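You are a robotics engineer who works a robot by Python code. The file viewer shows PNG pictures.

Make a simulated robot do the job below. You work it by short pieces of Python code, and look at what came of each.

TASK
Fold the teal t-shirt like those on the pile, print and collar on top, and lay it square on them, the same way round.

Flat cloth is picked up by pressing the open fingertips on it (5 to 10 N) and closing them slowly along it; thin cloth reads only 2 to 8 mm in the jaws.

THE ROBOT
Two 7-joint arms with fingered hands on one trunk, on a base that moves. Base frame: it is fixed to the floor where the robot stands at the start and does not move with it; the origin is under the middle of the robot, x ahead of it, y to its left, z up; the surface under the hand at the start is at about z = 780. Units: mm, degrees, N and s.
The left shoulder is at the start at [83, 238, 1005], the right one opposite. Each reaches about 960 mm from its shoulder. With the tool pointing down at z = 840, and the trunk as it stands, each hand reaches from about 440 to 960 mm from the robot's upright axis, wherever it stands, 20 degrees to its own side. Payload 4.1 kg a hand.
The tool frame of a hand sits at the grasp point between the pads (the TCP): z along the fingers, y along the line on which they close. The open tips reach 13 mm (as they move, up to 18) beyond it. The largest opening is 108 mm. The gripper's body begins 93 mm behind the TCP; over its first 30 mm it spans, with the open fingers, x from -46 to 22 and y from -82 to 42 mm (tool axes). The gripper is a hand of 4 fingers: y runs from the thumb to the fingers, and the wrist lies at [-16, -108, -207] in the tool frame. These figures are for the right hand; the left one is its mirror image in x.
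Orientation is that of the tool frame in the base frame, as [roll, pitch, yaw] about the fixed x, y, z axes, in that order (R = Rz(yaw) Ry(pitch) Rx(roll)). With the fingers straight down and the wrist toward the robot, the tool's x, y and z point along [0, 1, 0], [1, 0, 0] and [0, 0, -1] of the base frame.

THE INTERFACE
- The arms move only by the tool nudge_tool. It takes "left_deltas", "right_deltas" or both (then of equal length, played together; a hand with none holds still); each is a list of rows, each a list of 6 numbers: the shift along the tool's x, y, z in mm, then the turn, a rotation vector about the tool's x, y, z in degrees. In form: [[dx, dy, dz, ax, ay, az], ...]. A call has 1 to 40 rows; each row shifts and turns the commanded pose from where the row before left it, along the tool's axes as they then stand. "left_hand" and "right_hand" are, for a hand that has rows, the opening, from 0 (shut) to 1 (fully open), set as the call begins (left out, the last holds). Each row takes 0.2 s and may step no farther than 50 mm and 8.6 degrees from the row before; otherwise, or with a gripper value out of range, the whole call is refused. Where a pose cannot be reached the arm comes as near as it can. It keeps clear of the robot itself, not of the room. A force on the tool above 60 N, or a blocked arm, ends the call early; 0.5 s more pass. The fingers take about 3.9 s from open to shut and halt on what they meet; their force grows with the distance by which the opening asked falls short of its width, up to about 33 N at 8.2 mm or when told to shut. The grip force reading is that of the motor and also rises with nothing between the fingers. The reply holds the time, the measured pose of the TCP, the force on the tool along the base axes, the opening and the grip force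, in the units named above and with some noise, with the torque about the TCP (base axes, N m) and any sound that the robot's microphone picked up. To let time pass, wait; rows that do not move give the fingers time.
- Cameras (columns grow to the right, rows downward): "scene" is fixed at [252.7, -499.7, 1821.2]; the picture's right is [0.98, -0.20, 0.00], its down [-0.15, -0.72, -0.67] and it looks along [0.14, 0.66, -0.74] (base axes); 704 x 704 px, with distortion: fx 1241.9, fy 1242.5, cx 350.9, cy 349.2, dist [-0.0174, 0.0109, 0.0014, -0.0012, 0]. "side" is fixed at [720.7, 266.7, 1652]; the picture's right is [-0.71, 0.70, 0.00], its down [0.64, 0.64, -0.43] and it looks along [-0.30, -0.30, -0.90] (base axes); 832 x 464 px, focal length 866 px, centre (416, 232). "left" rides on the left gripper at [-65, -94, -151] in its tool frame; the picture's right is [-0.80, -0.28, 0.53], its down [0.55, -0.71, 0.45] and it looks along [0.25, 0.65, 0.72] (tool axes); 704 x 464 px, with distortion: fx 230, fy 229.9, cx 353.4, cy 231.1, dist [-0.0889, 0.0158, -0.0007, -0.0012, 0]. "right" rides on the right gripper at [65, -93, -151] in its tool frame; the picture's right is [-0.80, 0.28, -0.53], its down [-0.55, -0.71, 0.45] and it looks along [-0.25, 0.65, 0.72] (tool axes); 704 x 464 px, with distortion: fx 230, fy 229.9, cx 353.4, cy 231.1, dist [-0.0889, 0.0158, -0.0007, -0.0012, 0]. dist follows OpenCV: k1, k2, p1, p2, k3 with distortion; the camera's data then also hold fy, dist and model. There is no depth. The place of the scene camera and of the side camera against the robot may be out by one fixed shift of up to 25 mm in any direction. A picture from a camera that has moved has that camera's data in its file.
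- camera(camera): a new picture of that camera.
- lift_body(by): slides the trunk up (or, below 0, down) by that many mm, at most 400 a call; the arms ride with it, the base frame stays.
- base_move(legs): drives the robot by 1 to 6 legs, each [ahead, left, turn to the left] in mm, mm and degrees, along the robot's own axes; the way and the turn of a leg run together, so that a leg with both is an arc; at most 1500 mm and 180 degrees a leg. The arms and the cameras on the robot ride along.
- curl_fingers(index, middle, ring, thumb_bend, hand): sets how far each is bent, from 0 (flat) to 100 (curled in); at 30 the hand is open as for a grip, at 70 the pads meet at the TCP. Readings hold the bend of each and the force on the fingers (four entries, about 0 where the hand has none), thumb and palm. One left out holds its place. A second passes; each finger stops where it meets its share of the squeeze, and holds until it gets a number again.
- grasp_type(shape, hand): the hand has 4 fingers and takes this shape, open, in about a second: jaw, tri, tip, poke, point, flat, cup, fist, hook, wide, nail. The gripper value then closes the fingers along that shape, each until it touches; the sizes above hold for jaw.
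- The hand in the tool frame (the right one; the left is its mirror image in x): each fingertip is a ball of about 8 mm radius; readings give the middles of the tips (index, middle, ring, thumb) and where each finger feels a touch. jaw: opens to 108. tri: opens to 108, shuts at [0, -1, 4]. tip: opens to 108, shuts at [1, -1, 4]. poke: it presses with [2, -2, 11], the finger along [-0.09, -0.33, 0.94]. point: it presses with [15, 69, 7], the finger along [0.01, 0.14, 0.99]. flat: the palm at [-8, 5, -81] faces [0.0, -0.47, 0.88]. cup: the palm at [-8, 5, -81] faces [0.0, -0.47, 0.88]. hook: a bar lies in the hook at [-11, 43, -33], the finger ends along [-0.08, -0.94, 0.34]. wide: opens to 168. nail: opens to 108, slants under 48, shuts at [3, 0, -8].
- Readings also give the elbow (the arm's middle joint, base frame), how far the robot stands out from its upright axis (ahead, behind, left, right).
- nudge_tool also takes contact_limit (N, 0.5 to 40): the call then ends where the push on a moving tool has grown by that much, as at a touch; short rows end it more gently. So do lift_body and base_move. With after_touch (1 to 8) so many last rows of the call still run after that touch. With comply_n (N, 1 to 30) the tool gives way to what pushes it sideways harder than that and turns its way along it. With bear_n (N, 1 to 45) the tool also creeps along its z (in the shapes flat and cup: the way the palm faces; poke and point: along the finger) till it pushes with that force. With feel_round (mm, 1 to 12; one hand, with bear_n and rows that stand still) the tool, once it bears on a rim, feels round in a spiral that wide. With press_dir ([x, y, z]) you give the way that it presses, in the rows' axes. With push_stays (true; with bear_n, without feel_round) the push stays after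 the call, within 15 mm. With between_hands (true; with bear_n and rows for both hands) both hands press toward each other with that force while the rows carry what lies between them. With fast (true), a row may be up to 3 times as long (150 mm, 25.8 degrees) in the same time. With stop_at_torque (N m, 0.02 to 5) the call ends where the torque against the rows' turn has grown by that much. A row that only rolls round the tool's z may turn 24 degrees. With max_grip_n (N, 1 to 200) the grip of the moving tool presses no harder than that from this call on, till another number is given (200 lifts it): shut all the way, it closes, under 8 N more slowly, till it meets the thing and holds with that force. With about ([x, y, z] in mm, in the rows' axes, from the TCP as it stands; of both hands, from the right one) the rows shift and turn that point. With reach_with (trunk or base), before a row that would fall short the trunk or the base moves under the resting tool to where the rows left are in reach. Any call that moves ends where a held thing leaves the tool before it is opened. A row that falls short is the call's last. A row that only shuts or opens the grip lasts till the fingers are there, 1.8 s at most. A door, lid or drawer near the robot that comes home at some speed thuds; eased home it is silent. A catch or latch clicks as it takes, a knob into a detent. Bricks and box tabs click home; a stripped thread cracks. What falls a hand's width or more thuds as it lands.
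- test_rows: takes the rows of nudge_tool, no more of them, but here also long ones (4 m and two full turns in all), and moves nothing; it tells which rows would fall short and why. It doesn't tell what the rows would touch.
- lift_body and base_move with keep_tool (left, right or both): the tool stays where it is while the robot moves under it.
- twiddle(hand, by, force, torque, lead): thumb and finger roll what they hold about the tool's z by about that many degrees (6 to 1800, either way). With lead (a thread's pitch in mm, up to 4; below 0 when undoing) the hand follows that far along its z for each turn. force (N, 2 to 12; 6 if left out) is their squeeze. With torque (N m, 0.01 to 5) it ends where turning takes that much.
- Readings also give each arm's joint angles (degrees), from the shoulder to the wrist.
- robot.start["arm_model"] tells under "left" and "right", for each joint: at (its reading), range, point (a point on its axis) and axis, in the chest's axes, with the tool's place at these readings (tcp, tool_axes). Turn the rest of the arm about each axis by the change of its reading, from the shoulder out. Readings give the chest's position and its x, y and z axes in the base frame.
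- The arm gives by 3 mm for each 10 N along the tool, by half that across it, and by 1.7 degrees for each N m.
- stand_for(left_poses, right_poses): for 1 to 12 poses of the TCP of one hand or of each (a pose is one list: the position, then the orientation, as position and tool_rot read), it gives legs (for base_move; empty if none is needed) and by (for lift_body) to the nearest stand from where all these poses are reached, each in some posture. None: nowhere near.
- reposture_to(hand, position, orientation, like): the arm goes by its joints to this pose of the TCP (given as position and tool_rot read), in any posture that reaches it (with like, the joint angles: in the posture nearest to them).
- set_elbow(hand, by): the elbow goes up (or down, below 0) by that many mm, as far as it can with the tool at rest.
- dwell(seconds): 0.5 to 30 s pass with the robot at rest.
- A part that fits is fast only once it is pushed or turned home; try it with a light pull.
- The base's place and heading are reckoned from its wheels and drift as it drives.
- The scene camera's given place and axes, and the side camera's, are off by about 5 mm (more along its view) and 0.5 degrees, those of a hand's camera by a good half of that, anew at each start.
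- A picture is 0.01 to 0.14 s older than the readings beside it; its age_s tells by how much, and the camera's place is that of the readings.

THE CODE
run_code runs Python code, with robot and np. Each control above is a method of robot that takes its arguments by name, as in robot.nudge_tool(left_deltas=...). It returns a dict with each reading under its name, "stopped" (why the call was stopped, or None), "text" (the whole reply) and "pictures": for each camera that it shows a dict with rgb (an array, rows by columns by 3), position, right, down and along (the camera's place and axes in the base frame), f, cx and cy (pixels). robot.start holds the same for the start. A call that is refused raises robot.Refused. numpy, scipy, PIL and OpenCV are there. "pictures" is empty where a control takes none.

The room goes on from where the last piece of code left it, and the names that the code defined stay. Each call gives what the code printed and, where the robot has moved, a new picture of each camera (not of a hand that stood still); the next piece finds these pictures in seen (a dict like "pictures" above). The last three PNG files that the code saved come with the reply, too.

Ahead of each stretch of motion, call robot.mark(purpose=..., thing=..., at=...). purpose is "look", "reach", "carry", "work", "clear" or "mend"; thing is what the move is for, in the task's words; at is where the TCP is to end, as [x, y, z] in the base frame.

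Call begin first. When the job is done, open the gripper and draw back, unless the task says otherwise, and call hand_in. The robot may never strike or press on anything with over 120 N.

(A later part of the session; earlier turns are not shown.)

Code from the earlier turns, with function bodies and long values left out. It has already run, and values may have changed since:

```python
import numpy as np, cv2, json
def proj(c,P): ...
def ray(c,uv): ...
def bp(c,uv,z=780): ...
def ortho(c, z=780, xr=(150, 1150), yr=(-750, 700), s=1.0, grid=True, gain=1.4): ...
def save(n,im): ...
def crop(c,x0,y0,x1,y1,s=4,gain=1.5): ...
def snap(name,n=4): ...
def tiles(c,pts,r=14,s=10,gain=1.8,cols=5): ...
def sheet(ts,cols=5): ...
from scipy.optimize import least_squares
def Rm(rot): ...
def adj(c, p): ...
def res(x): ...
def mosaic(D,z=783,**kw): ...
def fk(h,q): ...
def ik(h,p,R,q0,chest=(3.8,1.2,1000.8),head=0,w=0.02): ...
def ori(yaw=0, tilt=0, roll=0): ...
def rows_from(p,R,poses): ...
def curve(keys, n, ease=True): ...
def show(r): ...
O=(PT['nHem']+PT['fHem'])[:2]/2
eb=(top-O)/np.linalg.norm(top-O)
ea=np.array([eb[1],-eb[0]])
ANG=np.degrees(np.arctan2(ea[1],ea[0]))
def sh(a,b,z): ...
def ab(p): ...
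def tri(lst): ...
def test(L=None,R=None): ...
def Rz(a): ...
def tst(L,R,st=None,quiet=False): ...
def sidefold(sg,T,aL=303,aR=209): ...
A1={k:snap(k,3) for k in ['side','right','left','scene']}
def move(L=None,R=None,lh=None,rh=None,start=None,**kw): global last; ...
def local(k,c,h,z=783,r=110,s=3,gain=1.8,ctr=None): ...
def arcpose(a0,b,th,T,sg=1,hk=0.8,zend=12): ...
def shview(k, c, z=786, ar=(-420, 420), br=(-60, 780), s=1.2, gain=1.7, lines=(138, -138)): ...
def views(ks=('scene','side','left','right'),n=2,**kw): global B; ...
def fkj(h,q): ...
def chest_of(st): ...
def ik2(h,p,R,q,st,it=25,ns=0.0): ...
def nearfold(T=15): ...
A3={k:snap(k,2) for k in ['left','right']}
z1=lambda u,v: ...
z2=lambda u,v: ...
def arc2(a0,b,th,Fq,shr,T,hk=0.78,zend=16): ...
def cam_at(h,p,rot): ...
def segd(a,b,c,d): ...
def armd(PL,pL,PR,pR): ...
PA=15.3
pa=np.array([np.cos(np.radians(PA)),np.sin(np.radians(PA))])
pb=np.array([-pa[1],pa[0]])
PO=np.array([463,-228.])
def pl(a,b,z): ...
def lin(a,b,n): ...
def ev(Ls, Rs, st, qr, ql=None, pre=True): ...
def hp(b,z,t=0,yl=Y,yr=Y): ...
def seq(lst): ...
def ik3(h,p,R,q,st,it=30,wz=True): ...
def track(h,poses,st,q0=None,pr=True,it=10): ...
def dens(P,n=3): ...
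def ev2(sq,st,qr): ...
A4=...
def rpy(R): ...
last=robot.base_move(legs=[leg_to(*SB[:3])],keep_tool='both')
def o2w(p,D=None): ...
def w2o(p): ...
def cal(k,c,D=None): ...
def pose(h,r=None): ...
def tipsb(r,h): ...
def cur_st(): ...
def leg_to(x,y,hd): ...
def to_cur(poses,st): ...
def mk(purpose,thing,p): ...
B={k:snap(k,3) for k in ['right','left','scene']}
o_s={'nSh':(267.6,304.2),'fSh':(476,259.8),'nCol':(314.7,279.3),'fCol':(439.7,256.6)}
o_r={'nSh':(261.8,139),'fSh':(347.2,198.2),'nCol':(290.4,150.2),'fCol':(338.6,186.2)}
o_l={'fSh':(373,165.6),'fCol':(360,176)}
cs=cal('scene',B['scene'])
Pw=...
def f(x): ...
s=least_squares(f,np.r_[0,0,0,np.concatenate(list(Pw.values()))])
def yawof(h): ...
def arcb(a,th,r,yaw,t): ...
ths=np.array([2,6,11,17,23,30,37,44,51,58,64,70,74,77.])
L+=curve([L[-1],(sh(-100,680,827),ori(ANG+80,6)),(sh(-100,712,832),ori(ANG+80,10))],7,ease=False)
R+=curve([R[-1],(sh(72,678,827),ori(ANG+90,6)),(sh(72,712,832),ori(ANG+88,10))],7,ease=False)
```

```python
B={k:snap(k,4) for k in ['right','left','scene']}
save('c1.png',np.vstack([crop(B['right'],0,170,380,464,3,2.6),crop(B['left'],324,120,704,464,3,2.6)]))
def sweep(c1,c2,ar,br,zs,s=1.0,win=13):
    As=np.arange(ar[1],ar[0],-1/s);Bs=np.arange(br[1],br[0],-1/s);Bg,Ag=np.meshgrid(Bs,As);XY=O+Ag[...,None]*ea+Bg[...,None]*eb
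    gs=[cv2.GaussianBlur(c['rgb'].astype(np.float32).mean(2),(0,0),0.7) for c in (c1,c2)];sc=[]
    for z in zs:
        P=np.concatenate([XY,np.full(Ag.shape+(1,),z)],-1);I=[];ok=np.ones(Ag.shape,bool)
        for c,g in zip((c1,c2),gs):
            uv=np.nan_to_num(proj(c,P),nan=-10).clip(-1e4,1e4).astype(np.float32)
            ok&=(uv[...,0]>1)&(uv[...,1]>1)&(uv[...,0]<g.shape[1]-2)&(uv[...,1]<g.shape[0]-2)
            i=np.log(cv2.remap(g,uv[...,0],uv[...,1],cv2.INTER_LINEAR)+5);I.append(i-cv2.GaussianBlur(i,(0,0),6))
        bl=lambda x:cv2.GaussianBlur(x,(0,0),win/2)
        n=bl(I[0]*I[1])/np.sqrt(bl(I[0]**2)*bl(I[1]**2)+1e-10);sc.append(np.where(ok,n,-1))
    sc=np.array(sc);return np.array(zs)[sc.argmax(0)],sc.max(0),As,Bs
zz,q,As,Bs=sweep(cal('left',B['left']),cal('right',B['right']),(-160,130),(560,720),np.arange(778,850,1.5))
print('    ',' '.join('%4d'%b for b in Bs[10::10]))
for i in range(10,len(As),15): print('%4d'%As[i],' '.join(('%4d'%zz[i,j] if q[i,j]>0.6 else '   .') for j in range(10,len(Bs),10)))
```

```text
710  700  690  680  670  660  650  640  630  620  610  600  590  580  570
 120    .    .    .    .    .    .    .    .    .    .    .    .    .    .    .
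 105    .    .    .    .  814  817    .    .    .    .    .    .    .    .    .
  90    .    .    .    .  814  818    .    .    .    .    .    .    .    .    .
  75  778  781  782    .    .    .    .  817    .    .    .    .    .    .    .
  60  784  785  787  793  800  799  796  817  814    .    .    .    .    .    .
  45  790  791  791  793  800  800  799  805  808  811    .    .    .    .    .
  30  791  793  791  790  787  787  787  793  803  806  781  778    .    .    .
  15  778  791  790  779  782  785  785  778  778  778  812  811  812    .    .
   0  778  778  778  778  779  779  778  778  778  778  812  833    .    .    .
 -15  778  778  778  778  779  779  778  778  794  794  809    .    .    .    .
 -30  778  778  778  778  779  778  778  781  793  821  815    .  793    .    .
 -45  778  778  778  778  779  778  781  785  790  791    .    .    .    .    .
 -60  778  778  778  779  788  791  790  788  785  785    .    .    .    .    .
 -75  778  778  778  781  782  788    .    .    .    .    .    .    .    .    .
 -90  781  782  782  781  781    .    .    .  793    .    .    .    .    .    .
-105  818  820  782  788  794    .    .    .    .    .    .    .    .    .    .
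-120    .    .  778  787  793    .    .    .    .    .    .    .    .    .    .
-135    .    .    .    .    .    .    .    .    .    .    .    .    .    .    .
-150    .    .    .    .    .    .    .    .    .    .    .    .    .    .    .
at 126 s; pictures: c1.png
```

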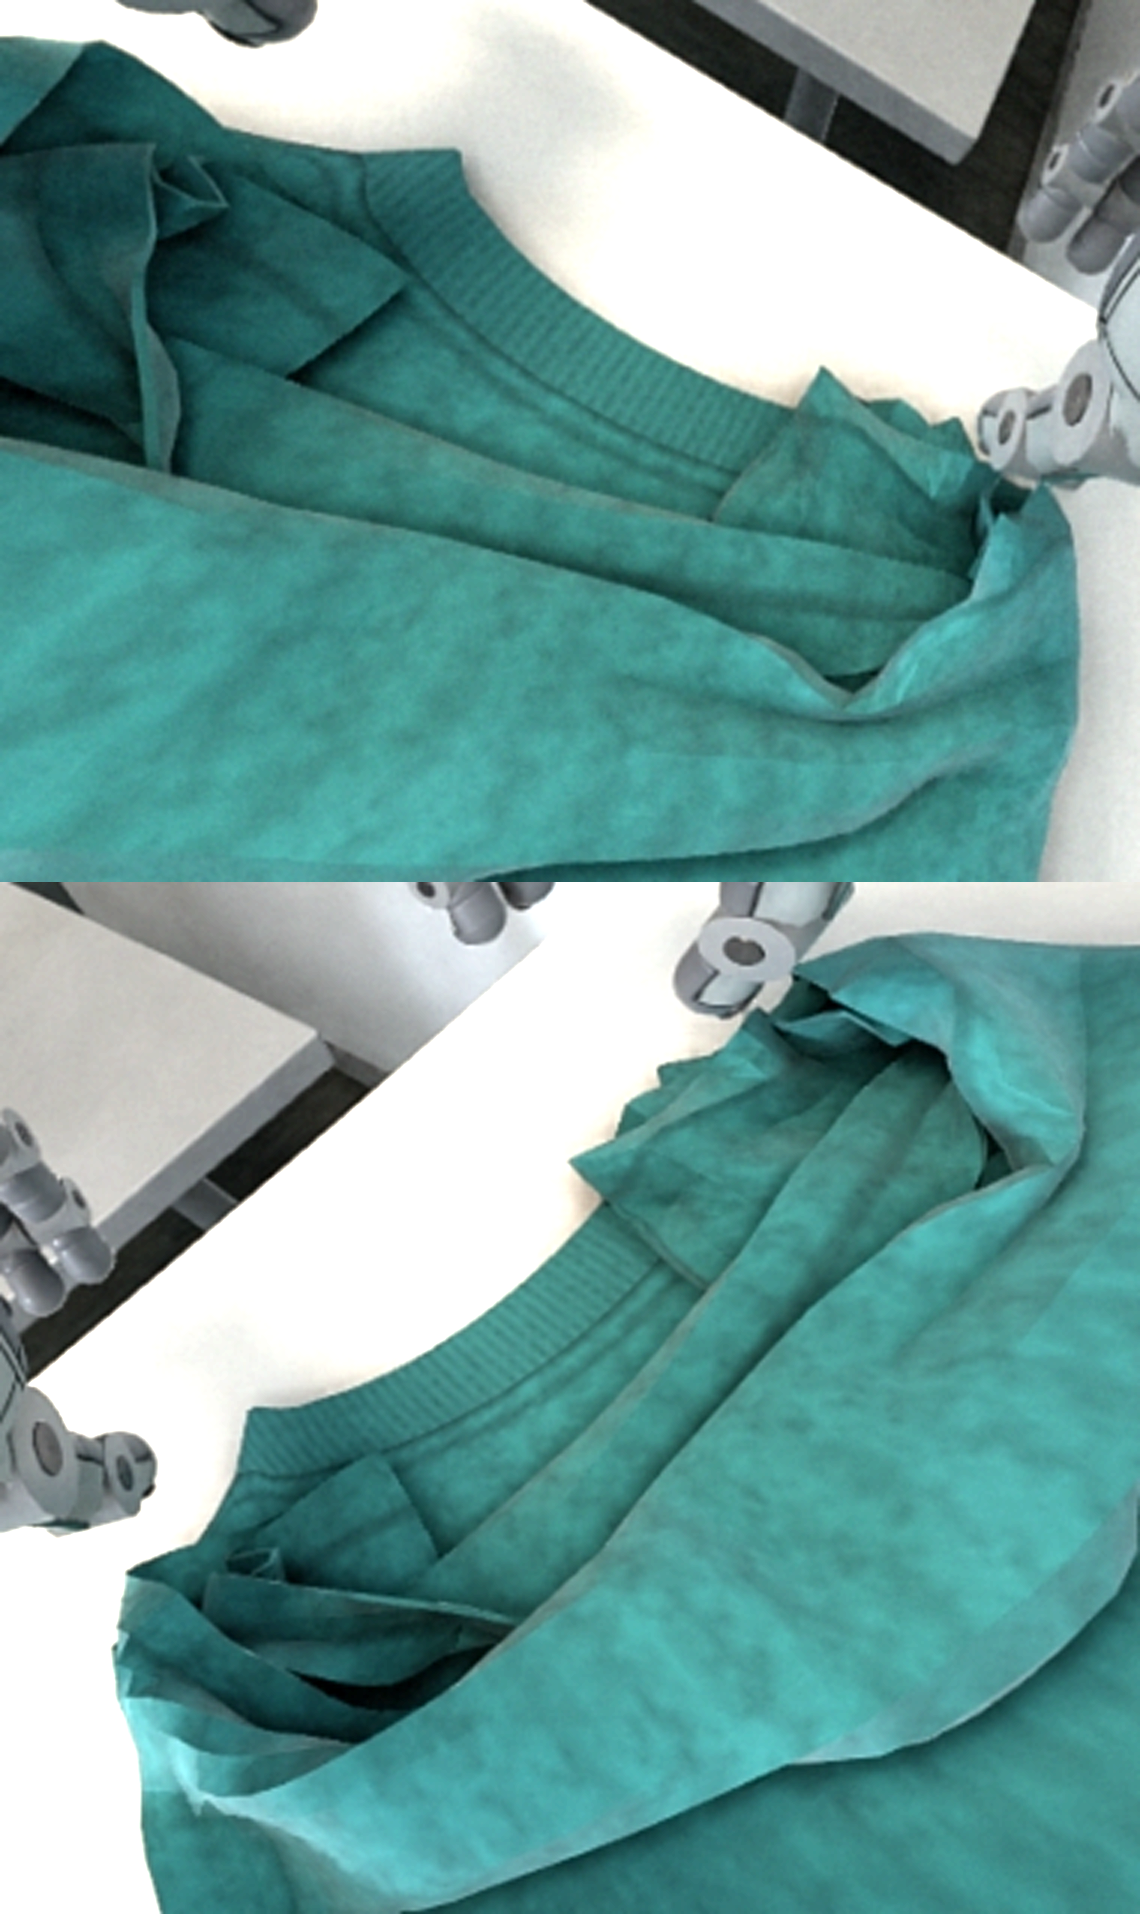

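```python
yl=ANG+64;yr=ANG+108
L=curve([pose('left'),(sh(-97,670,862),ori(ANG+75,3)),(sh(-90,570,866),ori(yl,-7)),(sh(-88,530,845),ori(yl,-10)),(sh(-88,538,826),ori(yl,-10))],11)
R=curve([pose('right'),(sh(66,670,862),ori(ANG+94,3)),(sh(50,570,866),ori(yr,-7)),(sh(46,530,845),ori(yr,-10)),(sh(46,538,826),ori(yr,-10))],11)
L+=curve([L[-1],(sh(-90,590,824),ori(yl,-10)),(sh(-94,632,820),ori(yl,-10))],9,ease=False)
R+=curve([R[-1],(sh(48,590,825),ori(yr,-10)),(sh(52,632,823),ori(yr,-10))],9,ease=False)
mk('work','smooth the hem of the teal t-shirt',L[-1][0])
if 'every' in tst(L,R):
    move(L,R)
    views(ks=('left','right'),n=3,ar=(-200,160),br=(450,760),s=2.4,lines=(115,-146),z=805,gain=2.2)
```

```text
None every row is in reach
stopped: None t 131.3
left [384.8, 474.7, 820.6] [-169.8, 0.0, 157.4] F [1.6, -2.1, 0.8] w 46.5 gf 0.0 ff [0.0, 0.1, 0.0, 0.0, 0.0, 0.0] 
   tips [[-7.8, 31.2, 3.3], [10.1, 30.3, 5.0], [28.3, 31.5, -0.3], [3.7, -31.2, 2.6]] q [80.3, 24.6, -104.1, 96.6, 52.0, -72.5, 125.4] elb [73.0, 567.0, 1199.0]
right [531.3, 483.4, 823.2] [-170.1, 0.0, -158.6] F [-0.6, -1.4, 0.2] w 45.5 gf 0.1 ff [0.0, 0.0, 0.0, 0.0, 0.0, 0.0] 
   tips [[10.1, 31.1, 3.3], [-10.5, 30.1, 4.3], [-28.0, 31.0, 0.4], [-3.2, -31.3, 3.2]] q [70.3, 35.3, -82.5, 70.9, 92.9, -45.7, -21.8] elb [500.0, 104.0, 1168.0]
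base [-64.2, 40.9, 44.9] chest [-60.2, 46.7, 1244.4]
at 131 s; pictures: scene, right, left, side, v.png
```

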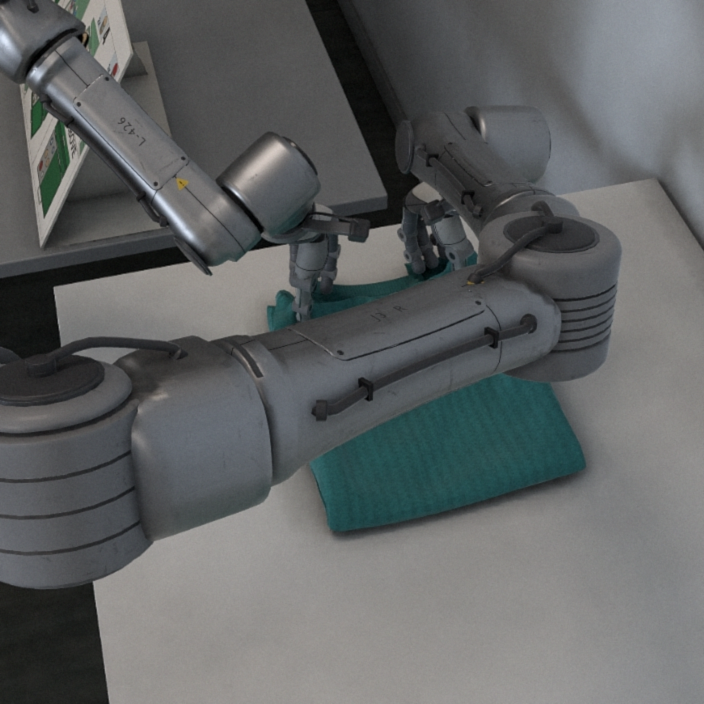

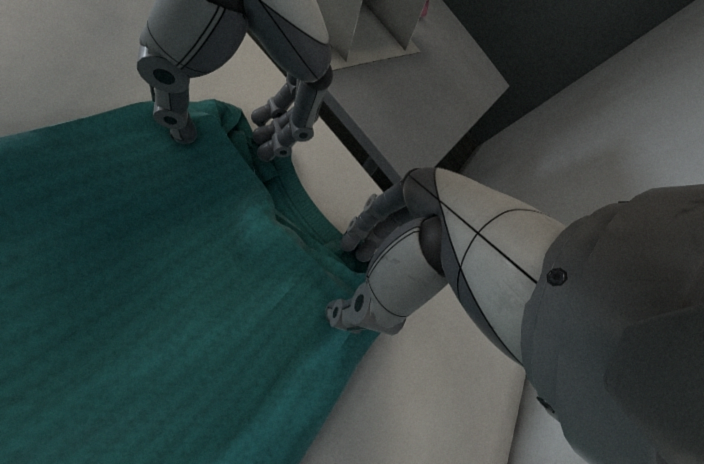

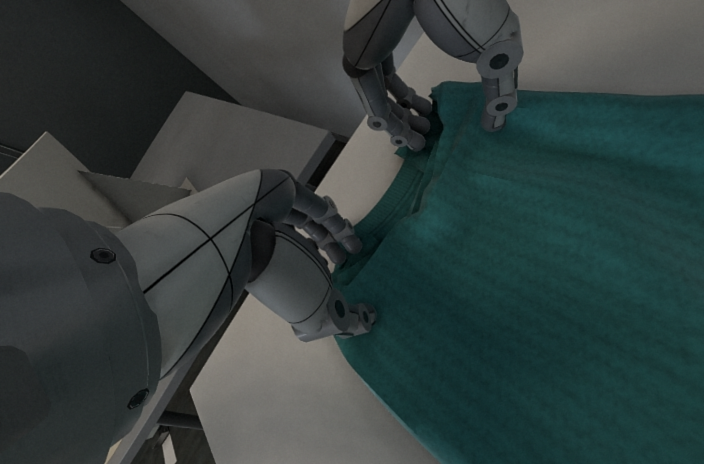

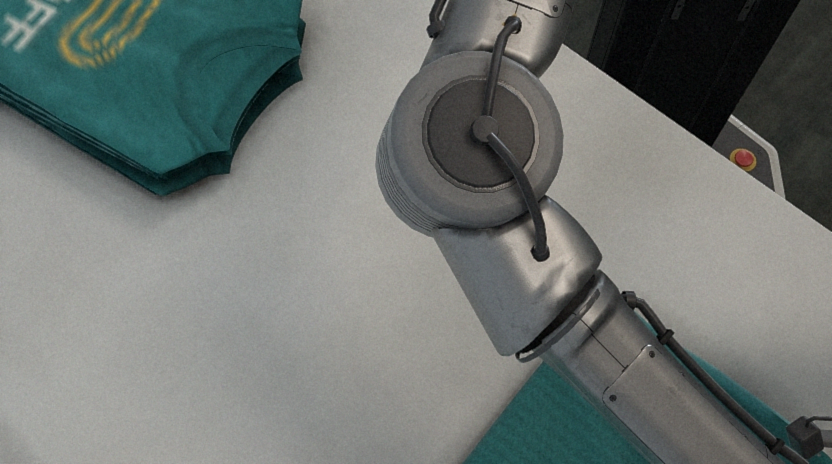

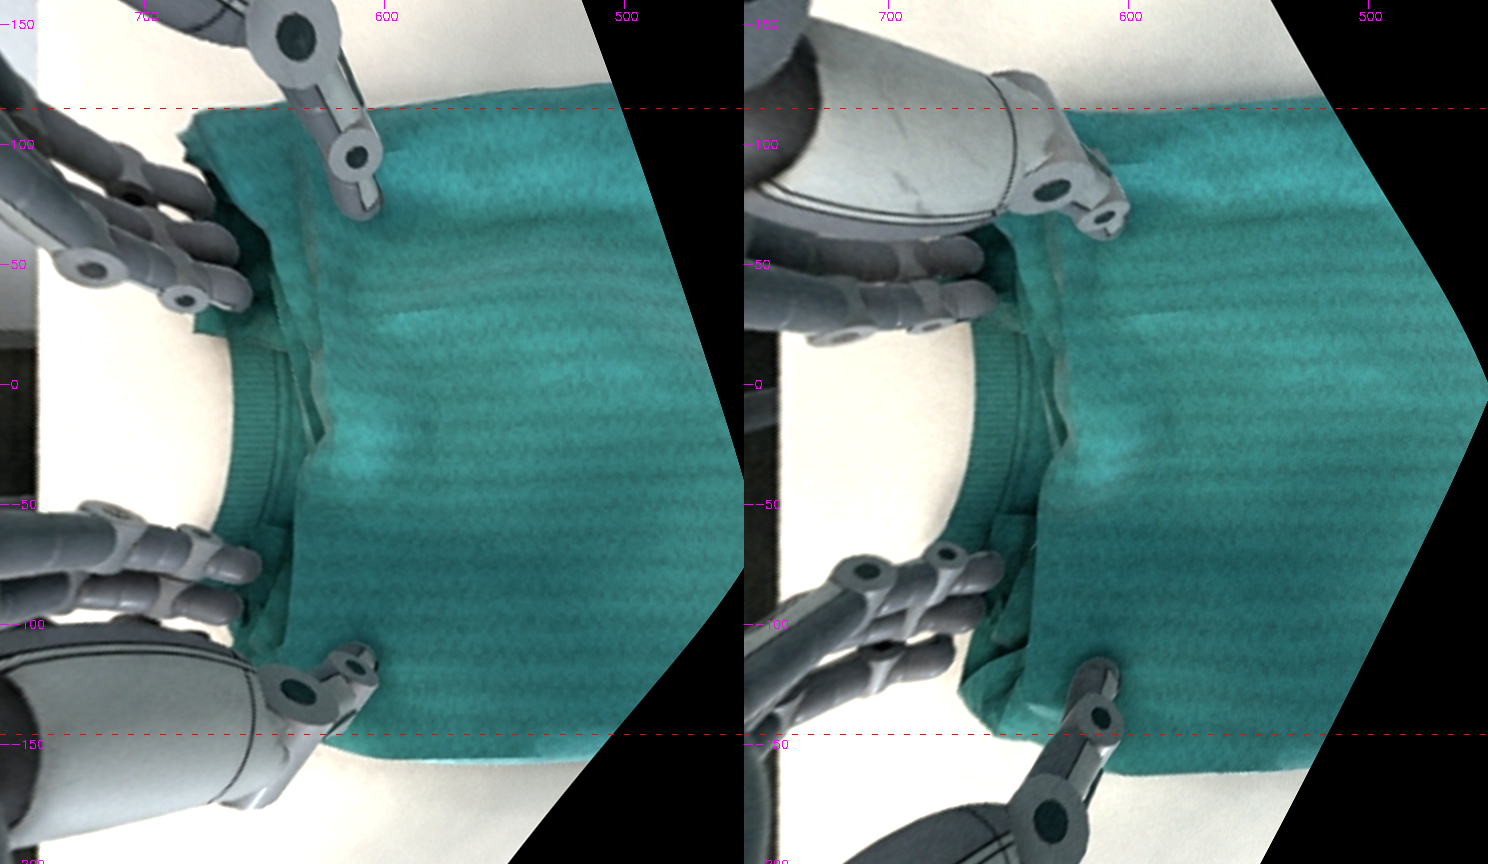

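```python
def plview(k,c,z=825,ar=(-200,200),br=(-420,80),s=1.6,gain=1.9,box=(-137,137,-357,0)):
    As=np.arange(ar[1],ar[0],-1/s);Bs=np.arange(br[1],br[0],-1/s);Bg,Ag=np.meshgrid(Bs,As)
    P=np.concatenate([PO+Ag[...,None]*pa+Bg[...,None]*pb,np.full(Ag.shape+(1,),z)],-1)
    uv=np.nan_to_num(proj(cal(k,c),P),nan=-10).clip(-1e4,1e4).astype(np.float32)
    im=np.clip(cv2.remap(np.ascontiguousarray(c['rgb']),uv[...,0],uv[...,1],cv2.INTER_CUBIC)*float(gain),0,255).astype(np.uint8)
    for a in box[:2]:
        r=int(round((ar[1]-a)*s))
        for q in range(0,im.shape[1],16): cv2.line(im,(q,r),(q+5,r),(255,0,0),1)
    for b in box[2:]:
        q=int(round((br[1]-b)*s))
        for r in range(0,im.shape[0],16): cv2.line(im,(q,r),(q,r+5),(255,0,0),1)
    for a in range(int(np.ceil(ar[0]/50))*50,ar[1],50):
        r=int(round((ar[1]-a)*s));cv2.line(im,(0,r),(8,r),(255,0,255),1);cv2.putText(im,str(a),(10,r+4),0,0.4,(255,0,255),1)
    for b in range(int(np.ceil(br[0]/50))*50,br[1],50):
        q=int(round((br[1]-b)*s));cv2.line(im,(q,0),(q,8),(255,0,255),1);cv2.putText(im,str(b),(q-10,20),0,0.4,(255,0,255),1)
    return im
def pab(p): return np.array([(np.array(p)[:2]-PO)@pa,(np.array(p)[:2]-PO)@pb])
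SIDE0=snap('side',4)
save('v.png',sheet([plview('side',SIDE0),plview('right',A1['right']),plview('right',A3['right']),plview('right',A4['right'])],2))
```

```text
at 131 s; pictures: v.png
```

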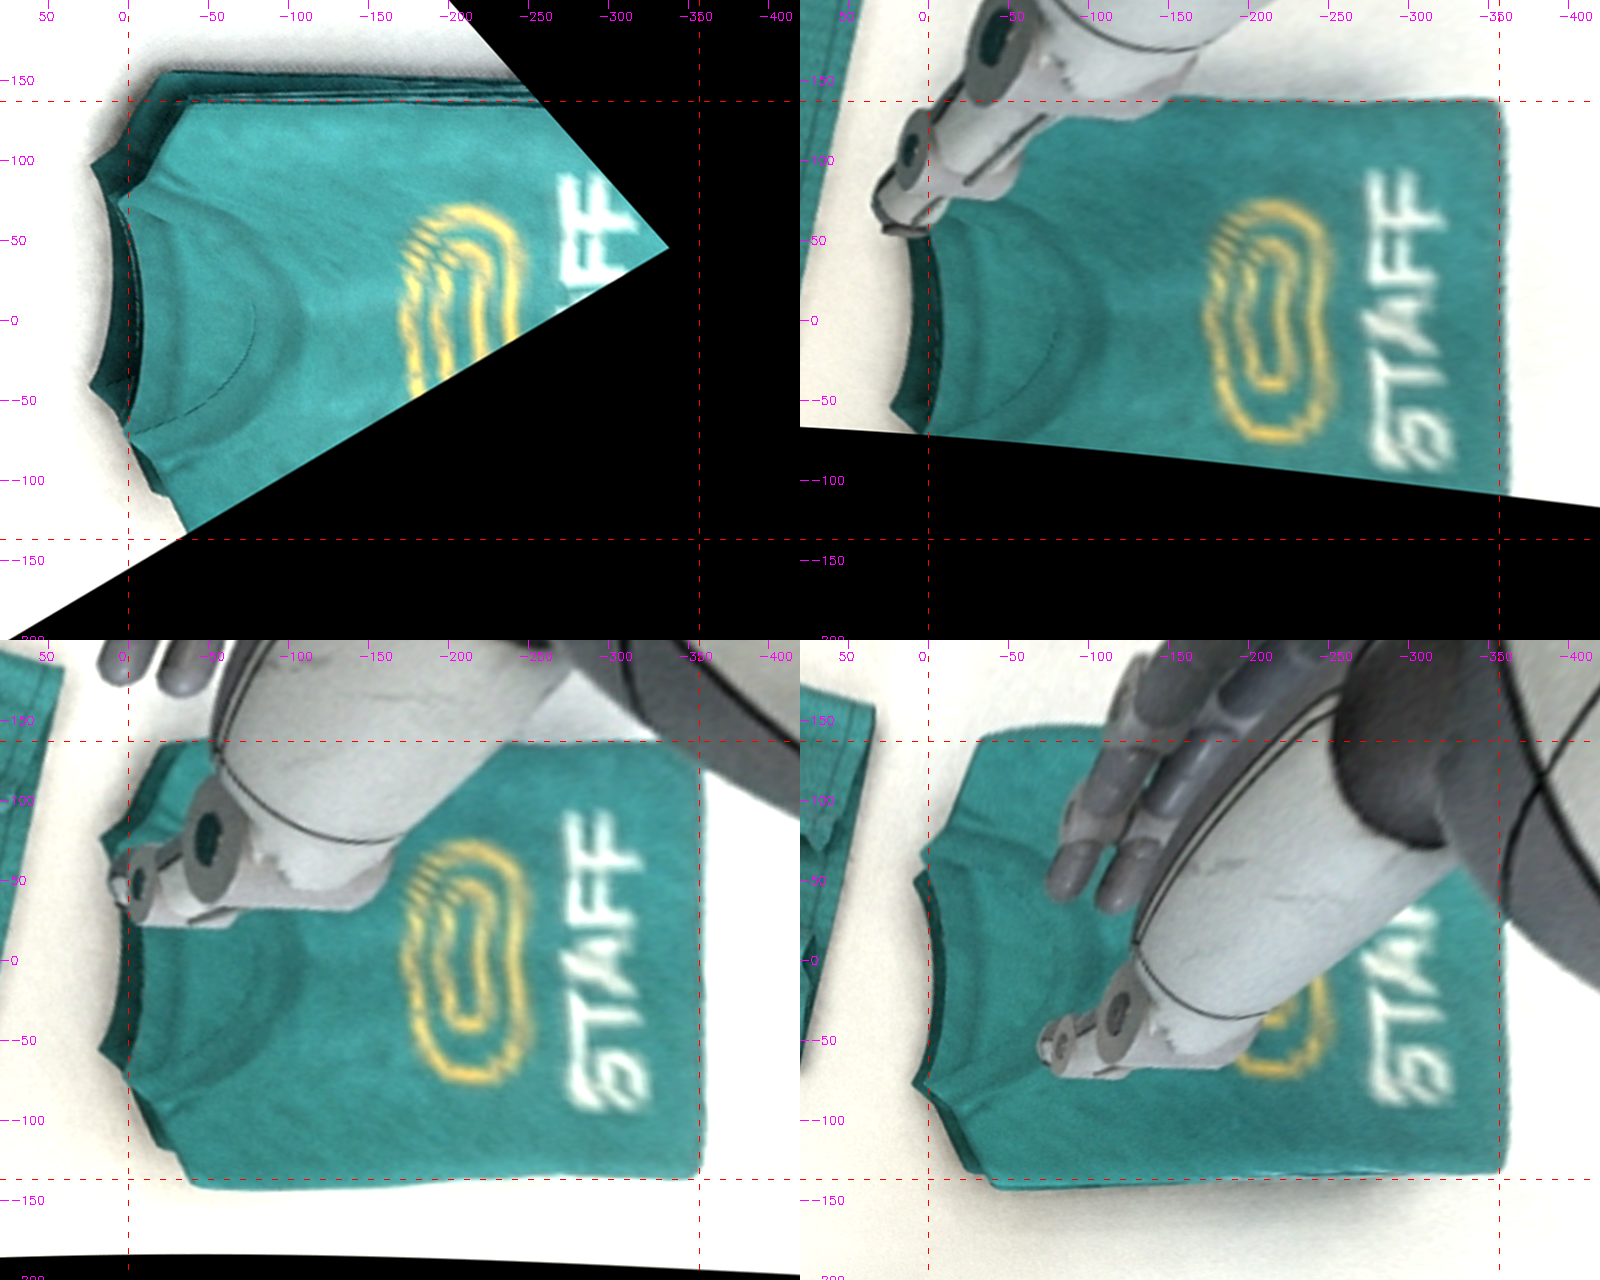

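```python
def rel2w(st,x,y,z,yaw,hw=107,toe=0,t=0):
    c=np.array([st[0],st[1],0])+Rz(st[2])@np.array([x,y,z]);Yw=st[2]+yaw;d=Rz(Yw)@np.array([0,hw,0])
    return (c+d,ori(Yw-toe,t)),(c-d,ori(Yw+toe,t))
def plan_carry(SC,toe=8,T=28,mid=(610,-40,1160,8),pr=False):
    SBn=cur_st()
    g=[((sh(-122,b,z),ori(ANG+88,t)),(sh(92,b,z),ori(ANG+90,t))) for b,z,t in [(645,840,-5),(650,797,-5),(615,797,-5),(590,950,0)]]
    g.append(rel2w(SBn,*mid,toe=toe/2))
    p=[rel2w(SC,*mid,toe=toe/2)]
    p+=[((pl(108,b,z),ori(PA-90-toe,t)),(pl(-106,b,z),ori(PA-90+toe,t))) for b,z,t in [(-320,1150,0),(-310,1095,3),(-200,1010,15),(-85,865,T),(-40,858,0),(30,865,-10)]]
    L1,R1=seq(g);L2,R2=seq(p)
    L=L1+to_cur(L2[1:],SC);R=R1+to_cur(R2[1:],SC)
    t=tst(L,R,quiet=True)
    a=track('left',dens([pose('left')]+L),SBn,pr=False)[3::3];b=track('right',dens([pose('right')]+R),SBn,pr=False)[3::3]
    print(SC,toe,t[:260]);print('    L',[(round(x[1]),round(x[3])) for x in a]);print('    R',[(round(x[1]),round(x[3])) for x in b])
    if pr:
        for x,y in zip(a,b): print(x[0].round(),int(x[2][3][2]),'|',y[0].round(),int(y[2][3][2]))
dz=cur_st()[3]
for SC in [(-60,0,-47,dz),(-60,30,-52,dz),(-90,-40,-42,dz),(-120,-60,-40,dz),(-60,-40,-40,dz)]:
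    plan_carry(SC)
plan_carry((-60,0,-47,dz),toe=15,pr=True)
```

```text
(-60, 0, -47, 243.60000000000014) 8 every row is in reach
    L [(0, 25), (0, 26), (0, 23), (0, 15), (0, 16), (0, 55), (0, 59), (0, 44), (0, 42), (0, 33), (0, 25)]
    R [(0, 59), (0, 55), (0, 61), (0, 52), (0, 19), (0, 31), (0, 35), (0, 29), (0, 7), (0, 26), (0, 25)]
(-60, 30, -52, 243.60000000000014) 8 every row is in reach
    L [(0, 25), (0, 26), (0, 23), (0, 15), (0, 16), (0, 54), (0, 57), (0, 44), (0, 43), (0, 33), (0, 24)]
    R [(0, 59), (0, 55), (0, 61), (0, 52), (0, 19), (0, 33), (0, 35), (0, 29), (0, 11), (0, 30), (0, 29)]
(-90, -40, -42, 243.60000000000014) 8 every row is in reach
    L [(0, 25), (0, 26), (0, 23), (0, 15), (0, 16), (0, 47), (0, 58), (0, 47), (0, 44), (0, 37), (0, 29)]
    R [(0, 59), (0, 55), (0, 61), (0, 52), (0, 19), (0, 30), (0, 34), (0, 29), (0, 7), (0, 23), (0, 22)]
(-120, -60, -40, 243.60000000000014) 8 every row is in reach
    L [(0, 25), (0, 26), (0, 23), (0, 15), (0, 16), (0, 32), (0, 49), (0, 53), (0, 47), (0, 41), (0, 34)]
    R [(0, 59), (0, 55), (0, 61), (0, 52), (0, 19), (0, 30), (0, 34), (0, 30), (0, 9), (0, 24), (0, 23)]
(-60, -40, -40, 243.60000000000014) 8 every row is in reach
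    L [(0, 25), (0, 26), (0, 23), (0, 15), (0, 16), (0, 55), (0, 61), (0, 44), (0, 42), (0, 33), (0, 26)]
    R [(0, 59), (0, 55), (0, 61), (0, 52), (0, 19), (0, 29), (0, 34), (0, 26), (0, 3), (0, 18), (0, 17)]
(-60, 0, -47, 243.60000000000014) 15 every row is in reach
    L [(0, 25), (0, 26), (0, 23), (0, 15), (0, 16), (0, 49), (0, 55), (0, 46), (0, 41), (0, 34), (0, 25)]
    R [(0, 59), (0, 55), (0, 61), (0, 52), (0, 19), (0, 33), (0, 35), (0, 28), (0, 9), (0, 29), (0, 30)]
[  81.   24. -103.   99.   58.  -87.  147.] 1204 | [ 70.  36. -84.  69.  86. -38.  -2.] 1170
[  76.   22. -103.   94.   54.  -85.  146.] 1167 | [ 67.  32. -83.  62.  87. -36.  -7.] 1143
[  76.   19. -103.   95.   54.  -88.  149.] 1160 | [ 66.  38. -85.  71.  83. -35.  -2.] 1149
[ 100.   21. -105.  109.   74.  -90.  157.] 1322 | [ 73.  54. -81.  92.  83. -39.   7.] 1235
[ 115.   55. -102.  128.   69.  -68.  103.] 1462 | [ 88.  67. -74. 125.  68. -70.  68.] 1346
[ 95.  41. -82.  51. 112. -57. -15.] 1342 | [ 97.  35. -82.  88.  65. -82.  89.] 1344
[ 90.  45. -84.  62. 109. -47. -12.] 1319 | [ 94.  34. -86.  93.  58. -80.  96.] 1318
[ 80.  67. -93.  98.  84. -16.  12.] 1296 | [  97.   27. -105.  110.   42.  -87.  128.] 1315
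[ 31.  68. -62. 103.  42.  -1.  23.] 1122 | [  84.    5. -118.  105.   27. -106.  148.] 1180
[ 56.  74. -85. 110.  60. -25.  21.] 1220 | [  88.   11. -109.  109.   47.  -86.  142.] 1222
[ 59.  80. -89. 119.  64. -34.  20.] 1251 | [  89.    9. -104.  112.   56.  -84.  142.] 1225
at 131 s; pictures: scene, side
```

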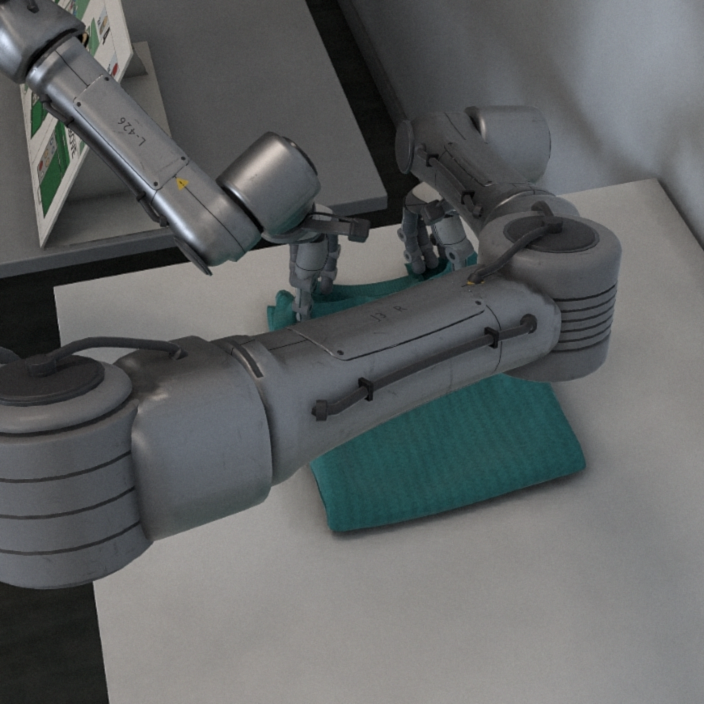

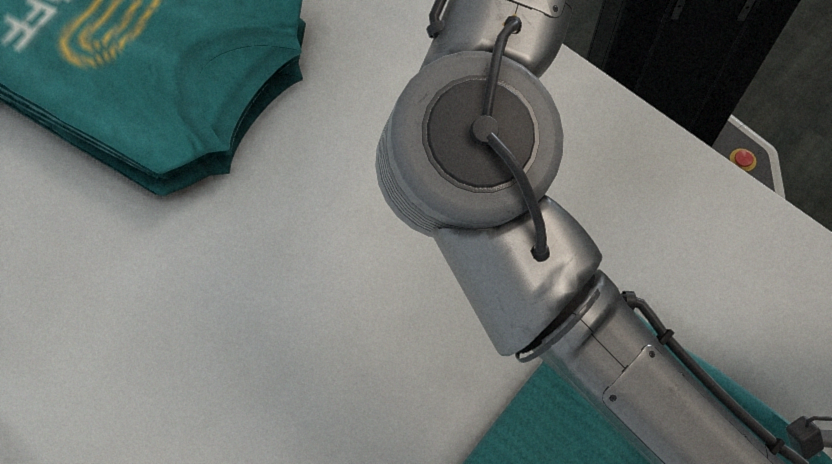

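```python
mk('reach','shoulder corners of the folded teal t-shirt',sh(-122,645,797))
L=curve([pose('left'),(sh(-104,640,836),ori(ANG+75,-8)),(sh(-122,644,836),ori(ANG+88,-5))],8)
R=curve([pose('right'),(sh(66,643,839),ori(ANG+100,-8)),(sh(91,656,838),ori(ANG+90,-5))],8)
if 'every' in tst(L,R): move(L,R,0.66,0.66)
B={k:snap(k,3) for k in ['right','left']}
def tipview(k,z,ar=(-200,160),br=(540,740),s=3.0,gain=2.2):
    im=shview(k,B[k],z=z,ar=ar,br=br,s=s,gain=gain,lines=())
    for h in ('left','right'):
        for t in tipsb(last,h):
            a,b=ab(t);cv2.circle(im,(int((br[1]-b)*s),int((ar[1]-a)*s)),int(8*s),(255,0,0),1)
    return im
save('v.png',np.hstack([tipview('left',795),tipview('right',795)]))
```

```text
None every row is in reach
stopped: None t 134.1
left [357.0, 484.9, 836.2] [-175.1, 0.2, -178.6] F [2.2, 0.0, 0.3] w 71.0 gf 0.1 ff [0.0, 0.0, 0.0, 0.0, 0.0, 0.0] 
   tips [[-8.6, 43.3, 4.0], [10.3, 43.1, 3.7], [27.8, 44.9, 0.9], [5.5, -43.8, 2.9]] q [80.0, 23.7, -101.6, 99.3, 56.7, -88.4, 147.2] elb [77.0, 563.0, 1197.0]
right [569.2, 509.3, 838.4] [-174.9, 0.4, -176.8] F [-1.7, -0.9, -0.6] w 71.0 gf 0.0 ff [0.0, 0.1, 0.1, 0.1, 0.1, 0.0] 
   tips [[9.0, 42.8, 4.0], [-9.6, 42.7, 4.1], [-28.5, 43.5, -1.0], [-5.4, -42.5, 2.5]] q [71.2, 35.6, -84.6, 68.5, 84.9, -37.8, -0.8] elb [502.0, 104.0, 1174.0]
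base [-64.2, 40.9, 44.9] chest [-60.2, 46.7, 1245.1]
at 134 s; pictures: scene, right, left, side, v.png
```

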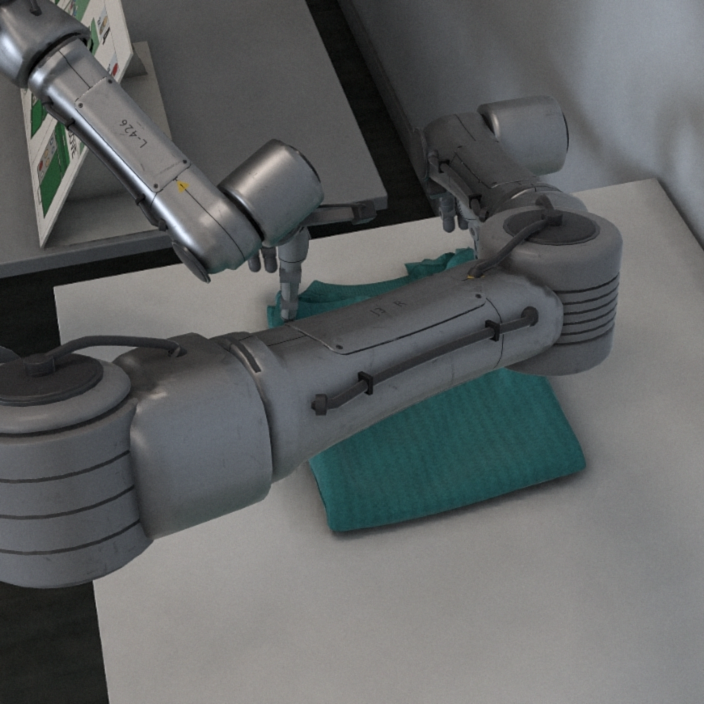

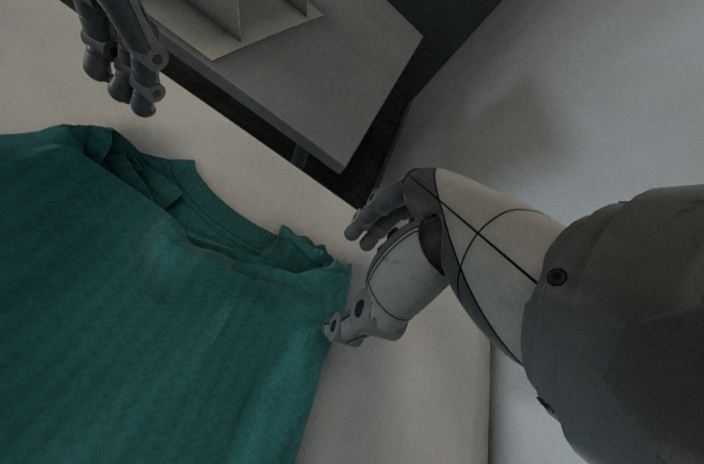

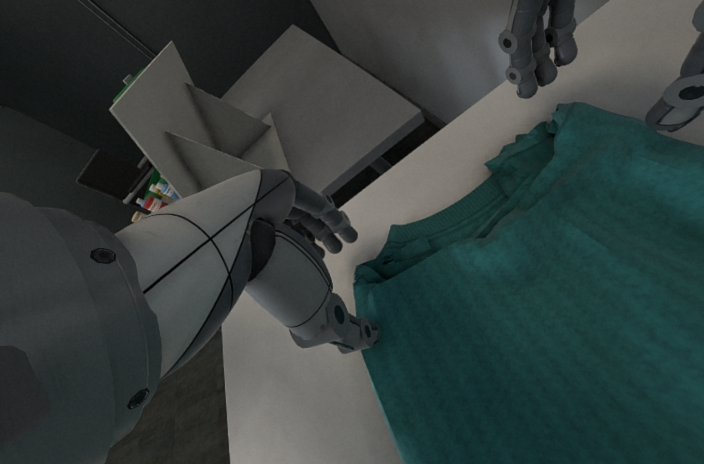

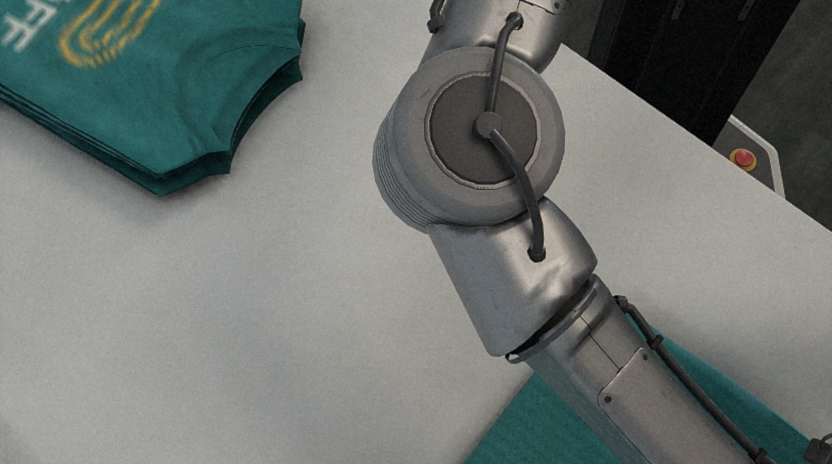

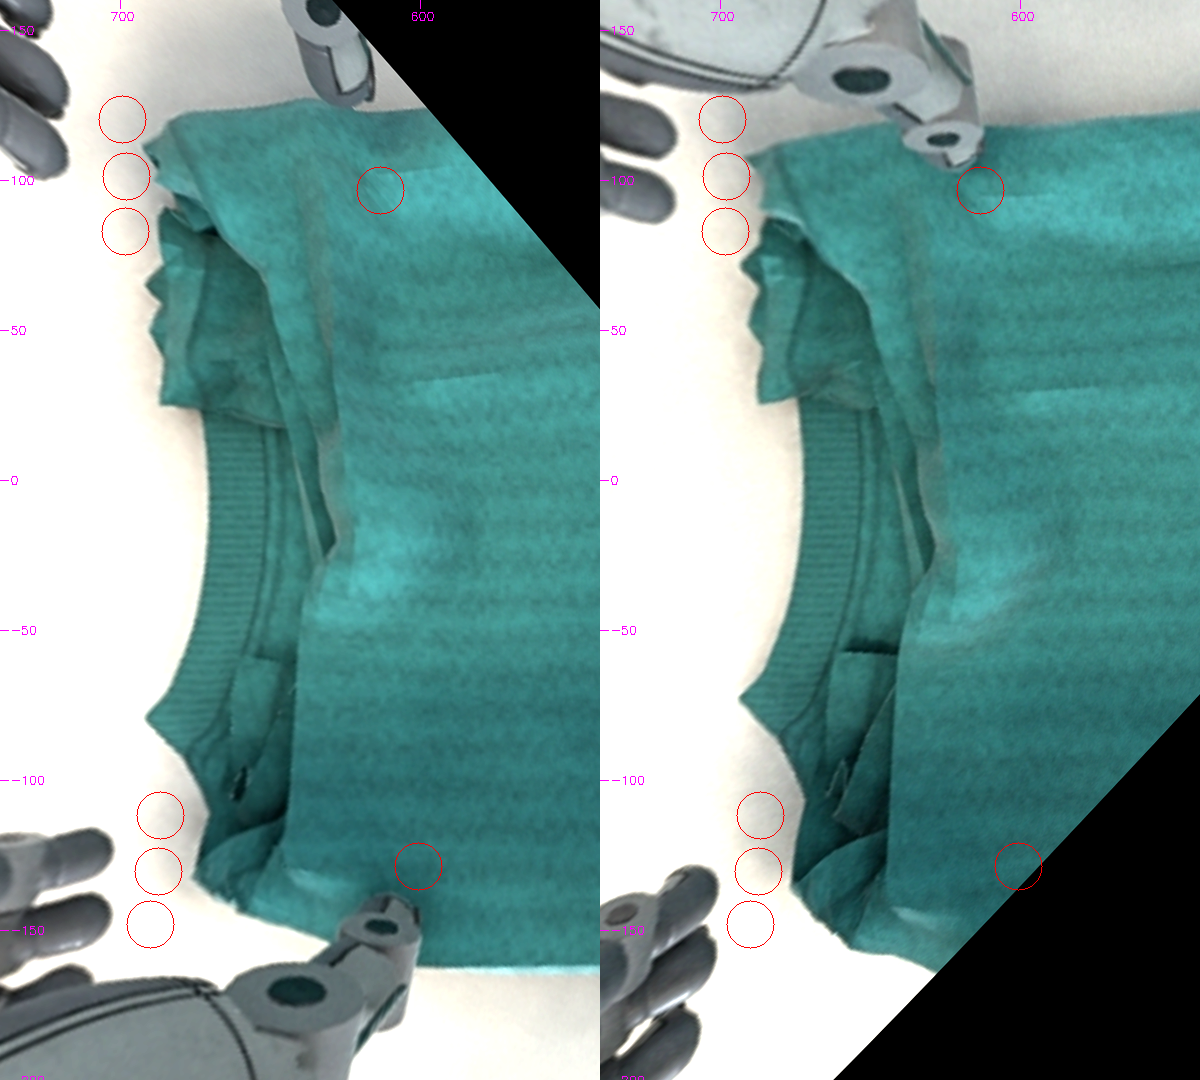

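```python
mk('work','pinch all layers at the shoulders of the folded teal t-shirt',sh(-122,611,797))
L=curve([pose('left'),(sh(-121,642,806),ori(ANG+88,-5))],5)
R=curve([pose('right'),(sh(87,654,806),ori(ANG+90,-5))],5)
L+=[L[-1]]*7;R+=[R[-1]]*7
move(L,R,bear_n=10)
print(tipsb(last,'left'),tipsb(last,'right'))
B={k:snap(k,2) for k in ['right','left']}
save('c1.png',np.hstack([crop(B['right'],40,60,420,400,2.5,2.6),crop(B['left'],290,40,670,380,2.5,2.6)]))
```

```text
stopped: None t 137.0
left [357.8, 481.3, 796.5] [-175.4, 0.0, -178.6] F [-1.0, 0.1, 10.3] w 70.3 gf 0.2 ff [0.2, 6.0, 0.0, 0.0, 0.0, 0.0] 
   tips [[-9.3, 42.4, 4.5], [10.3, 43.1, 3.7], [27.8, 44.9, 0.9], [5.5, -43.8, 2.9]] q [76.3, 20.7, -103.2, 94.0, 53.7, -86.5, 146.7] elb [81.0, 551.0, 1166.0]
right [564.8, 506.2, 796.1] [-175.7, -0.2, -176.7] F [1.2, -1.0, 9.5] w 70.3 gf 0.0 ff [0.1, 1.2, 0.0, 0.1, 0.0, 0.0] 
   tips [[7.6, 43.2, 3.9], [-9.6, 42.7, 4.1], [-28.5, 43.5, -1.0], [-5.6, -44.0, 2.8]] q [67.3, 32.4, -83.3, 63.4, 85.2, -35.5, -5.0] elb [489.0, 109.0, 1143.0]
base [-64.2, 40.9, 44.9] chest [-62.4, 44.4, 1245.2]
[[377.5 519.5 788.6]
 [357.9 519.9 789.4]
 [340.4 521.6 792. ]
 [364.3 433.5 797.1]] [[566.3 543.5 789. ]
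 [583.5 543.8 788.8]
 [602.4 546.  793.7]
 [584.  457.4 796.6]]
at 138 s; pictures: scene, right, left, side, c1.png
```

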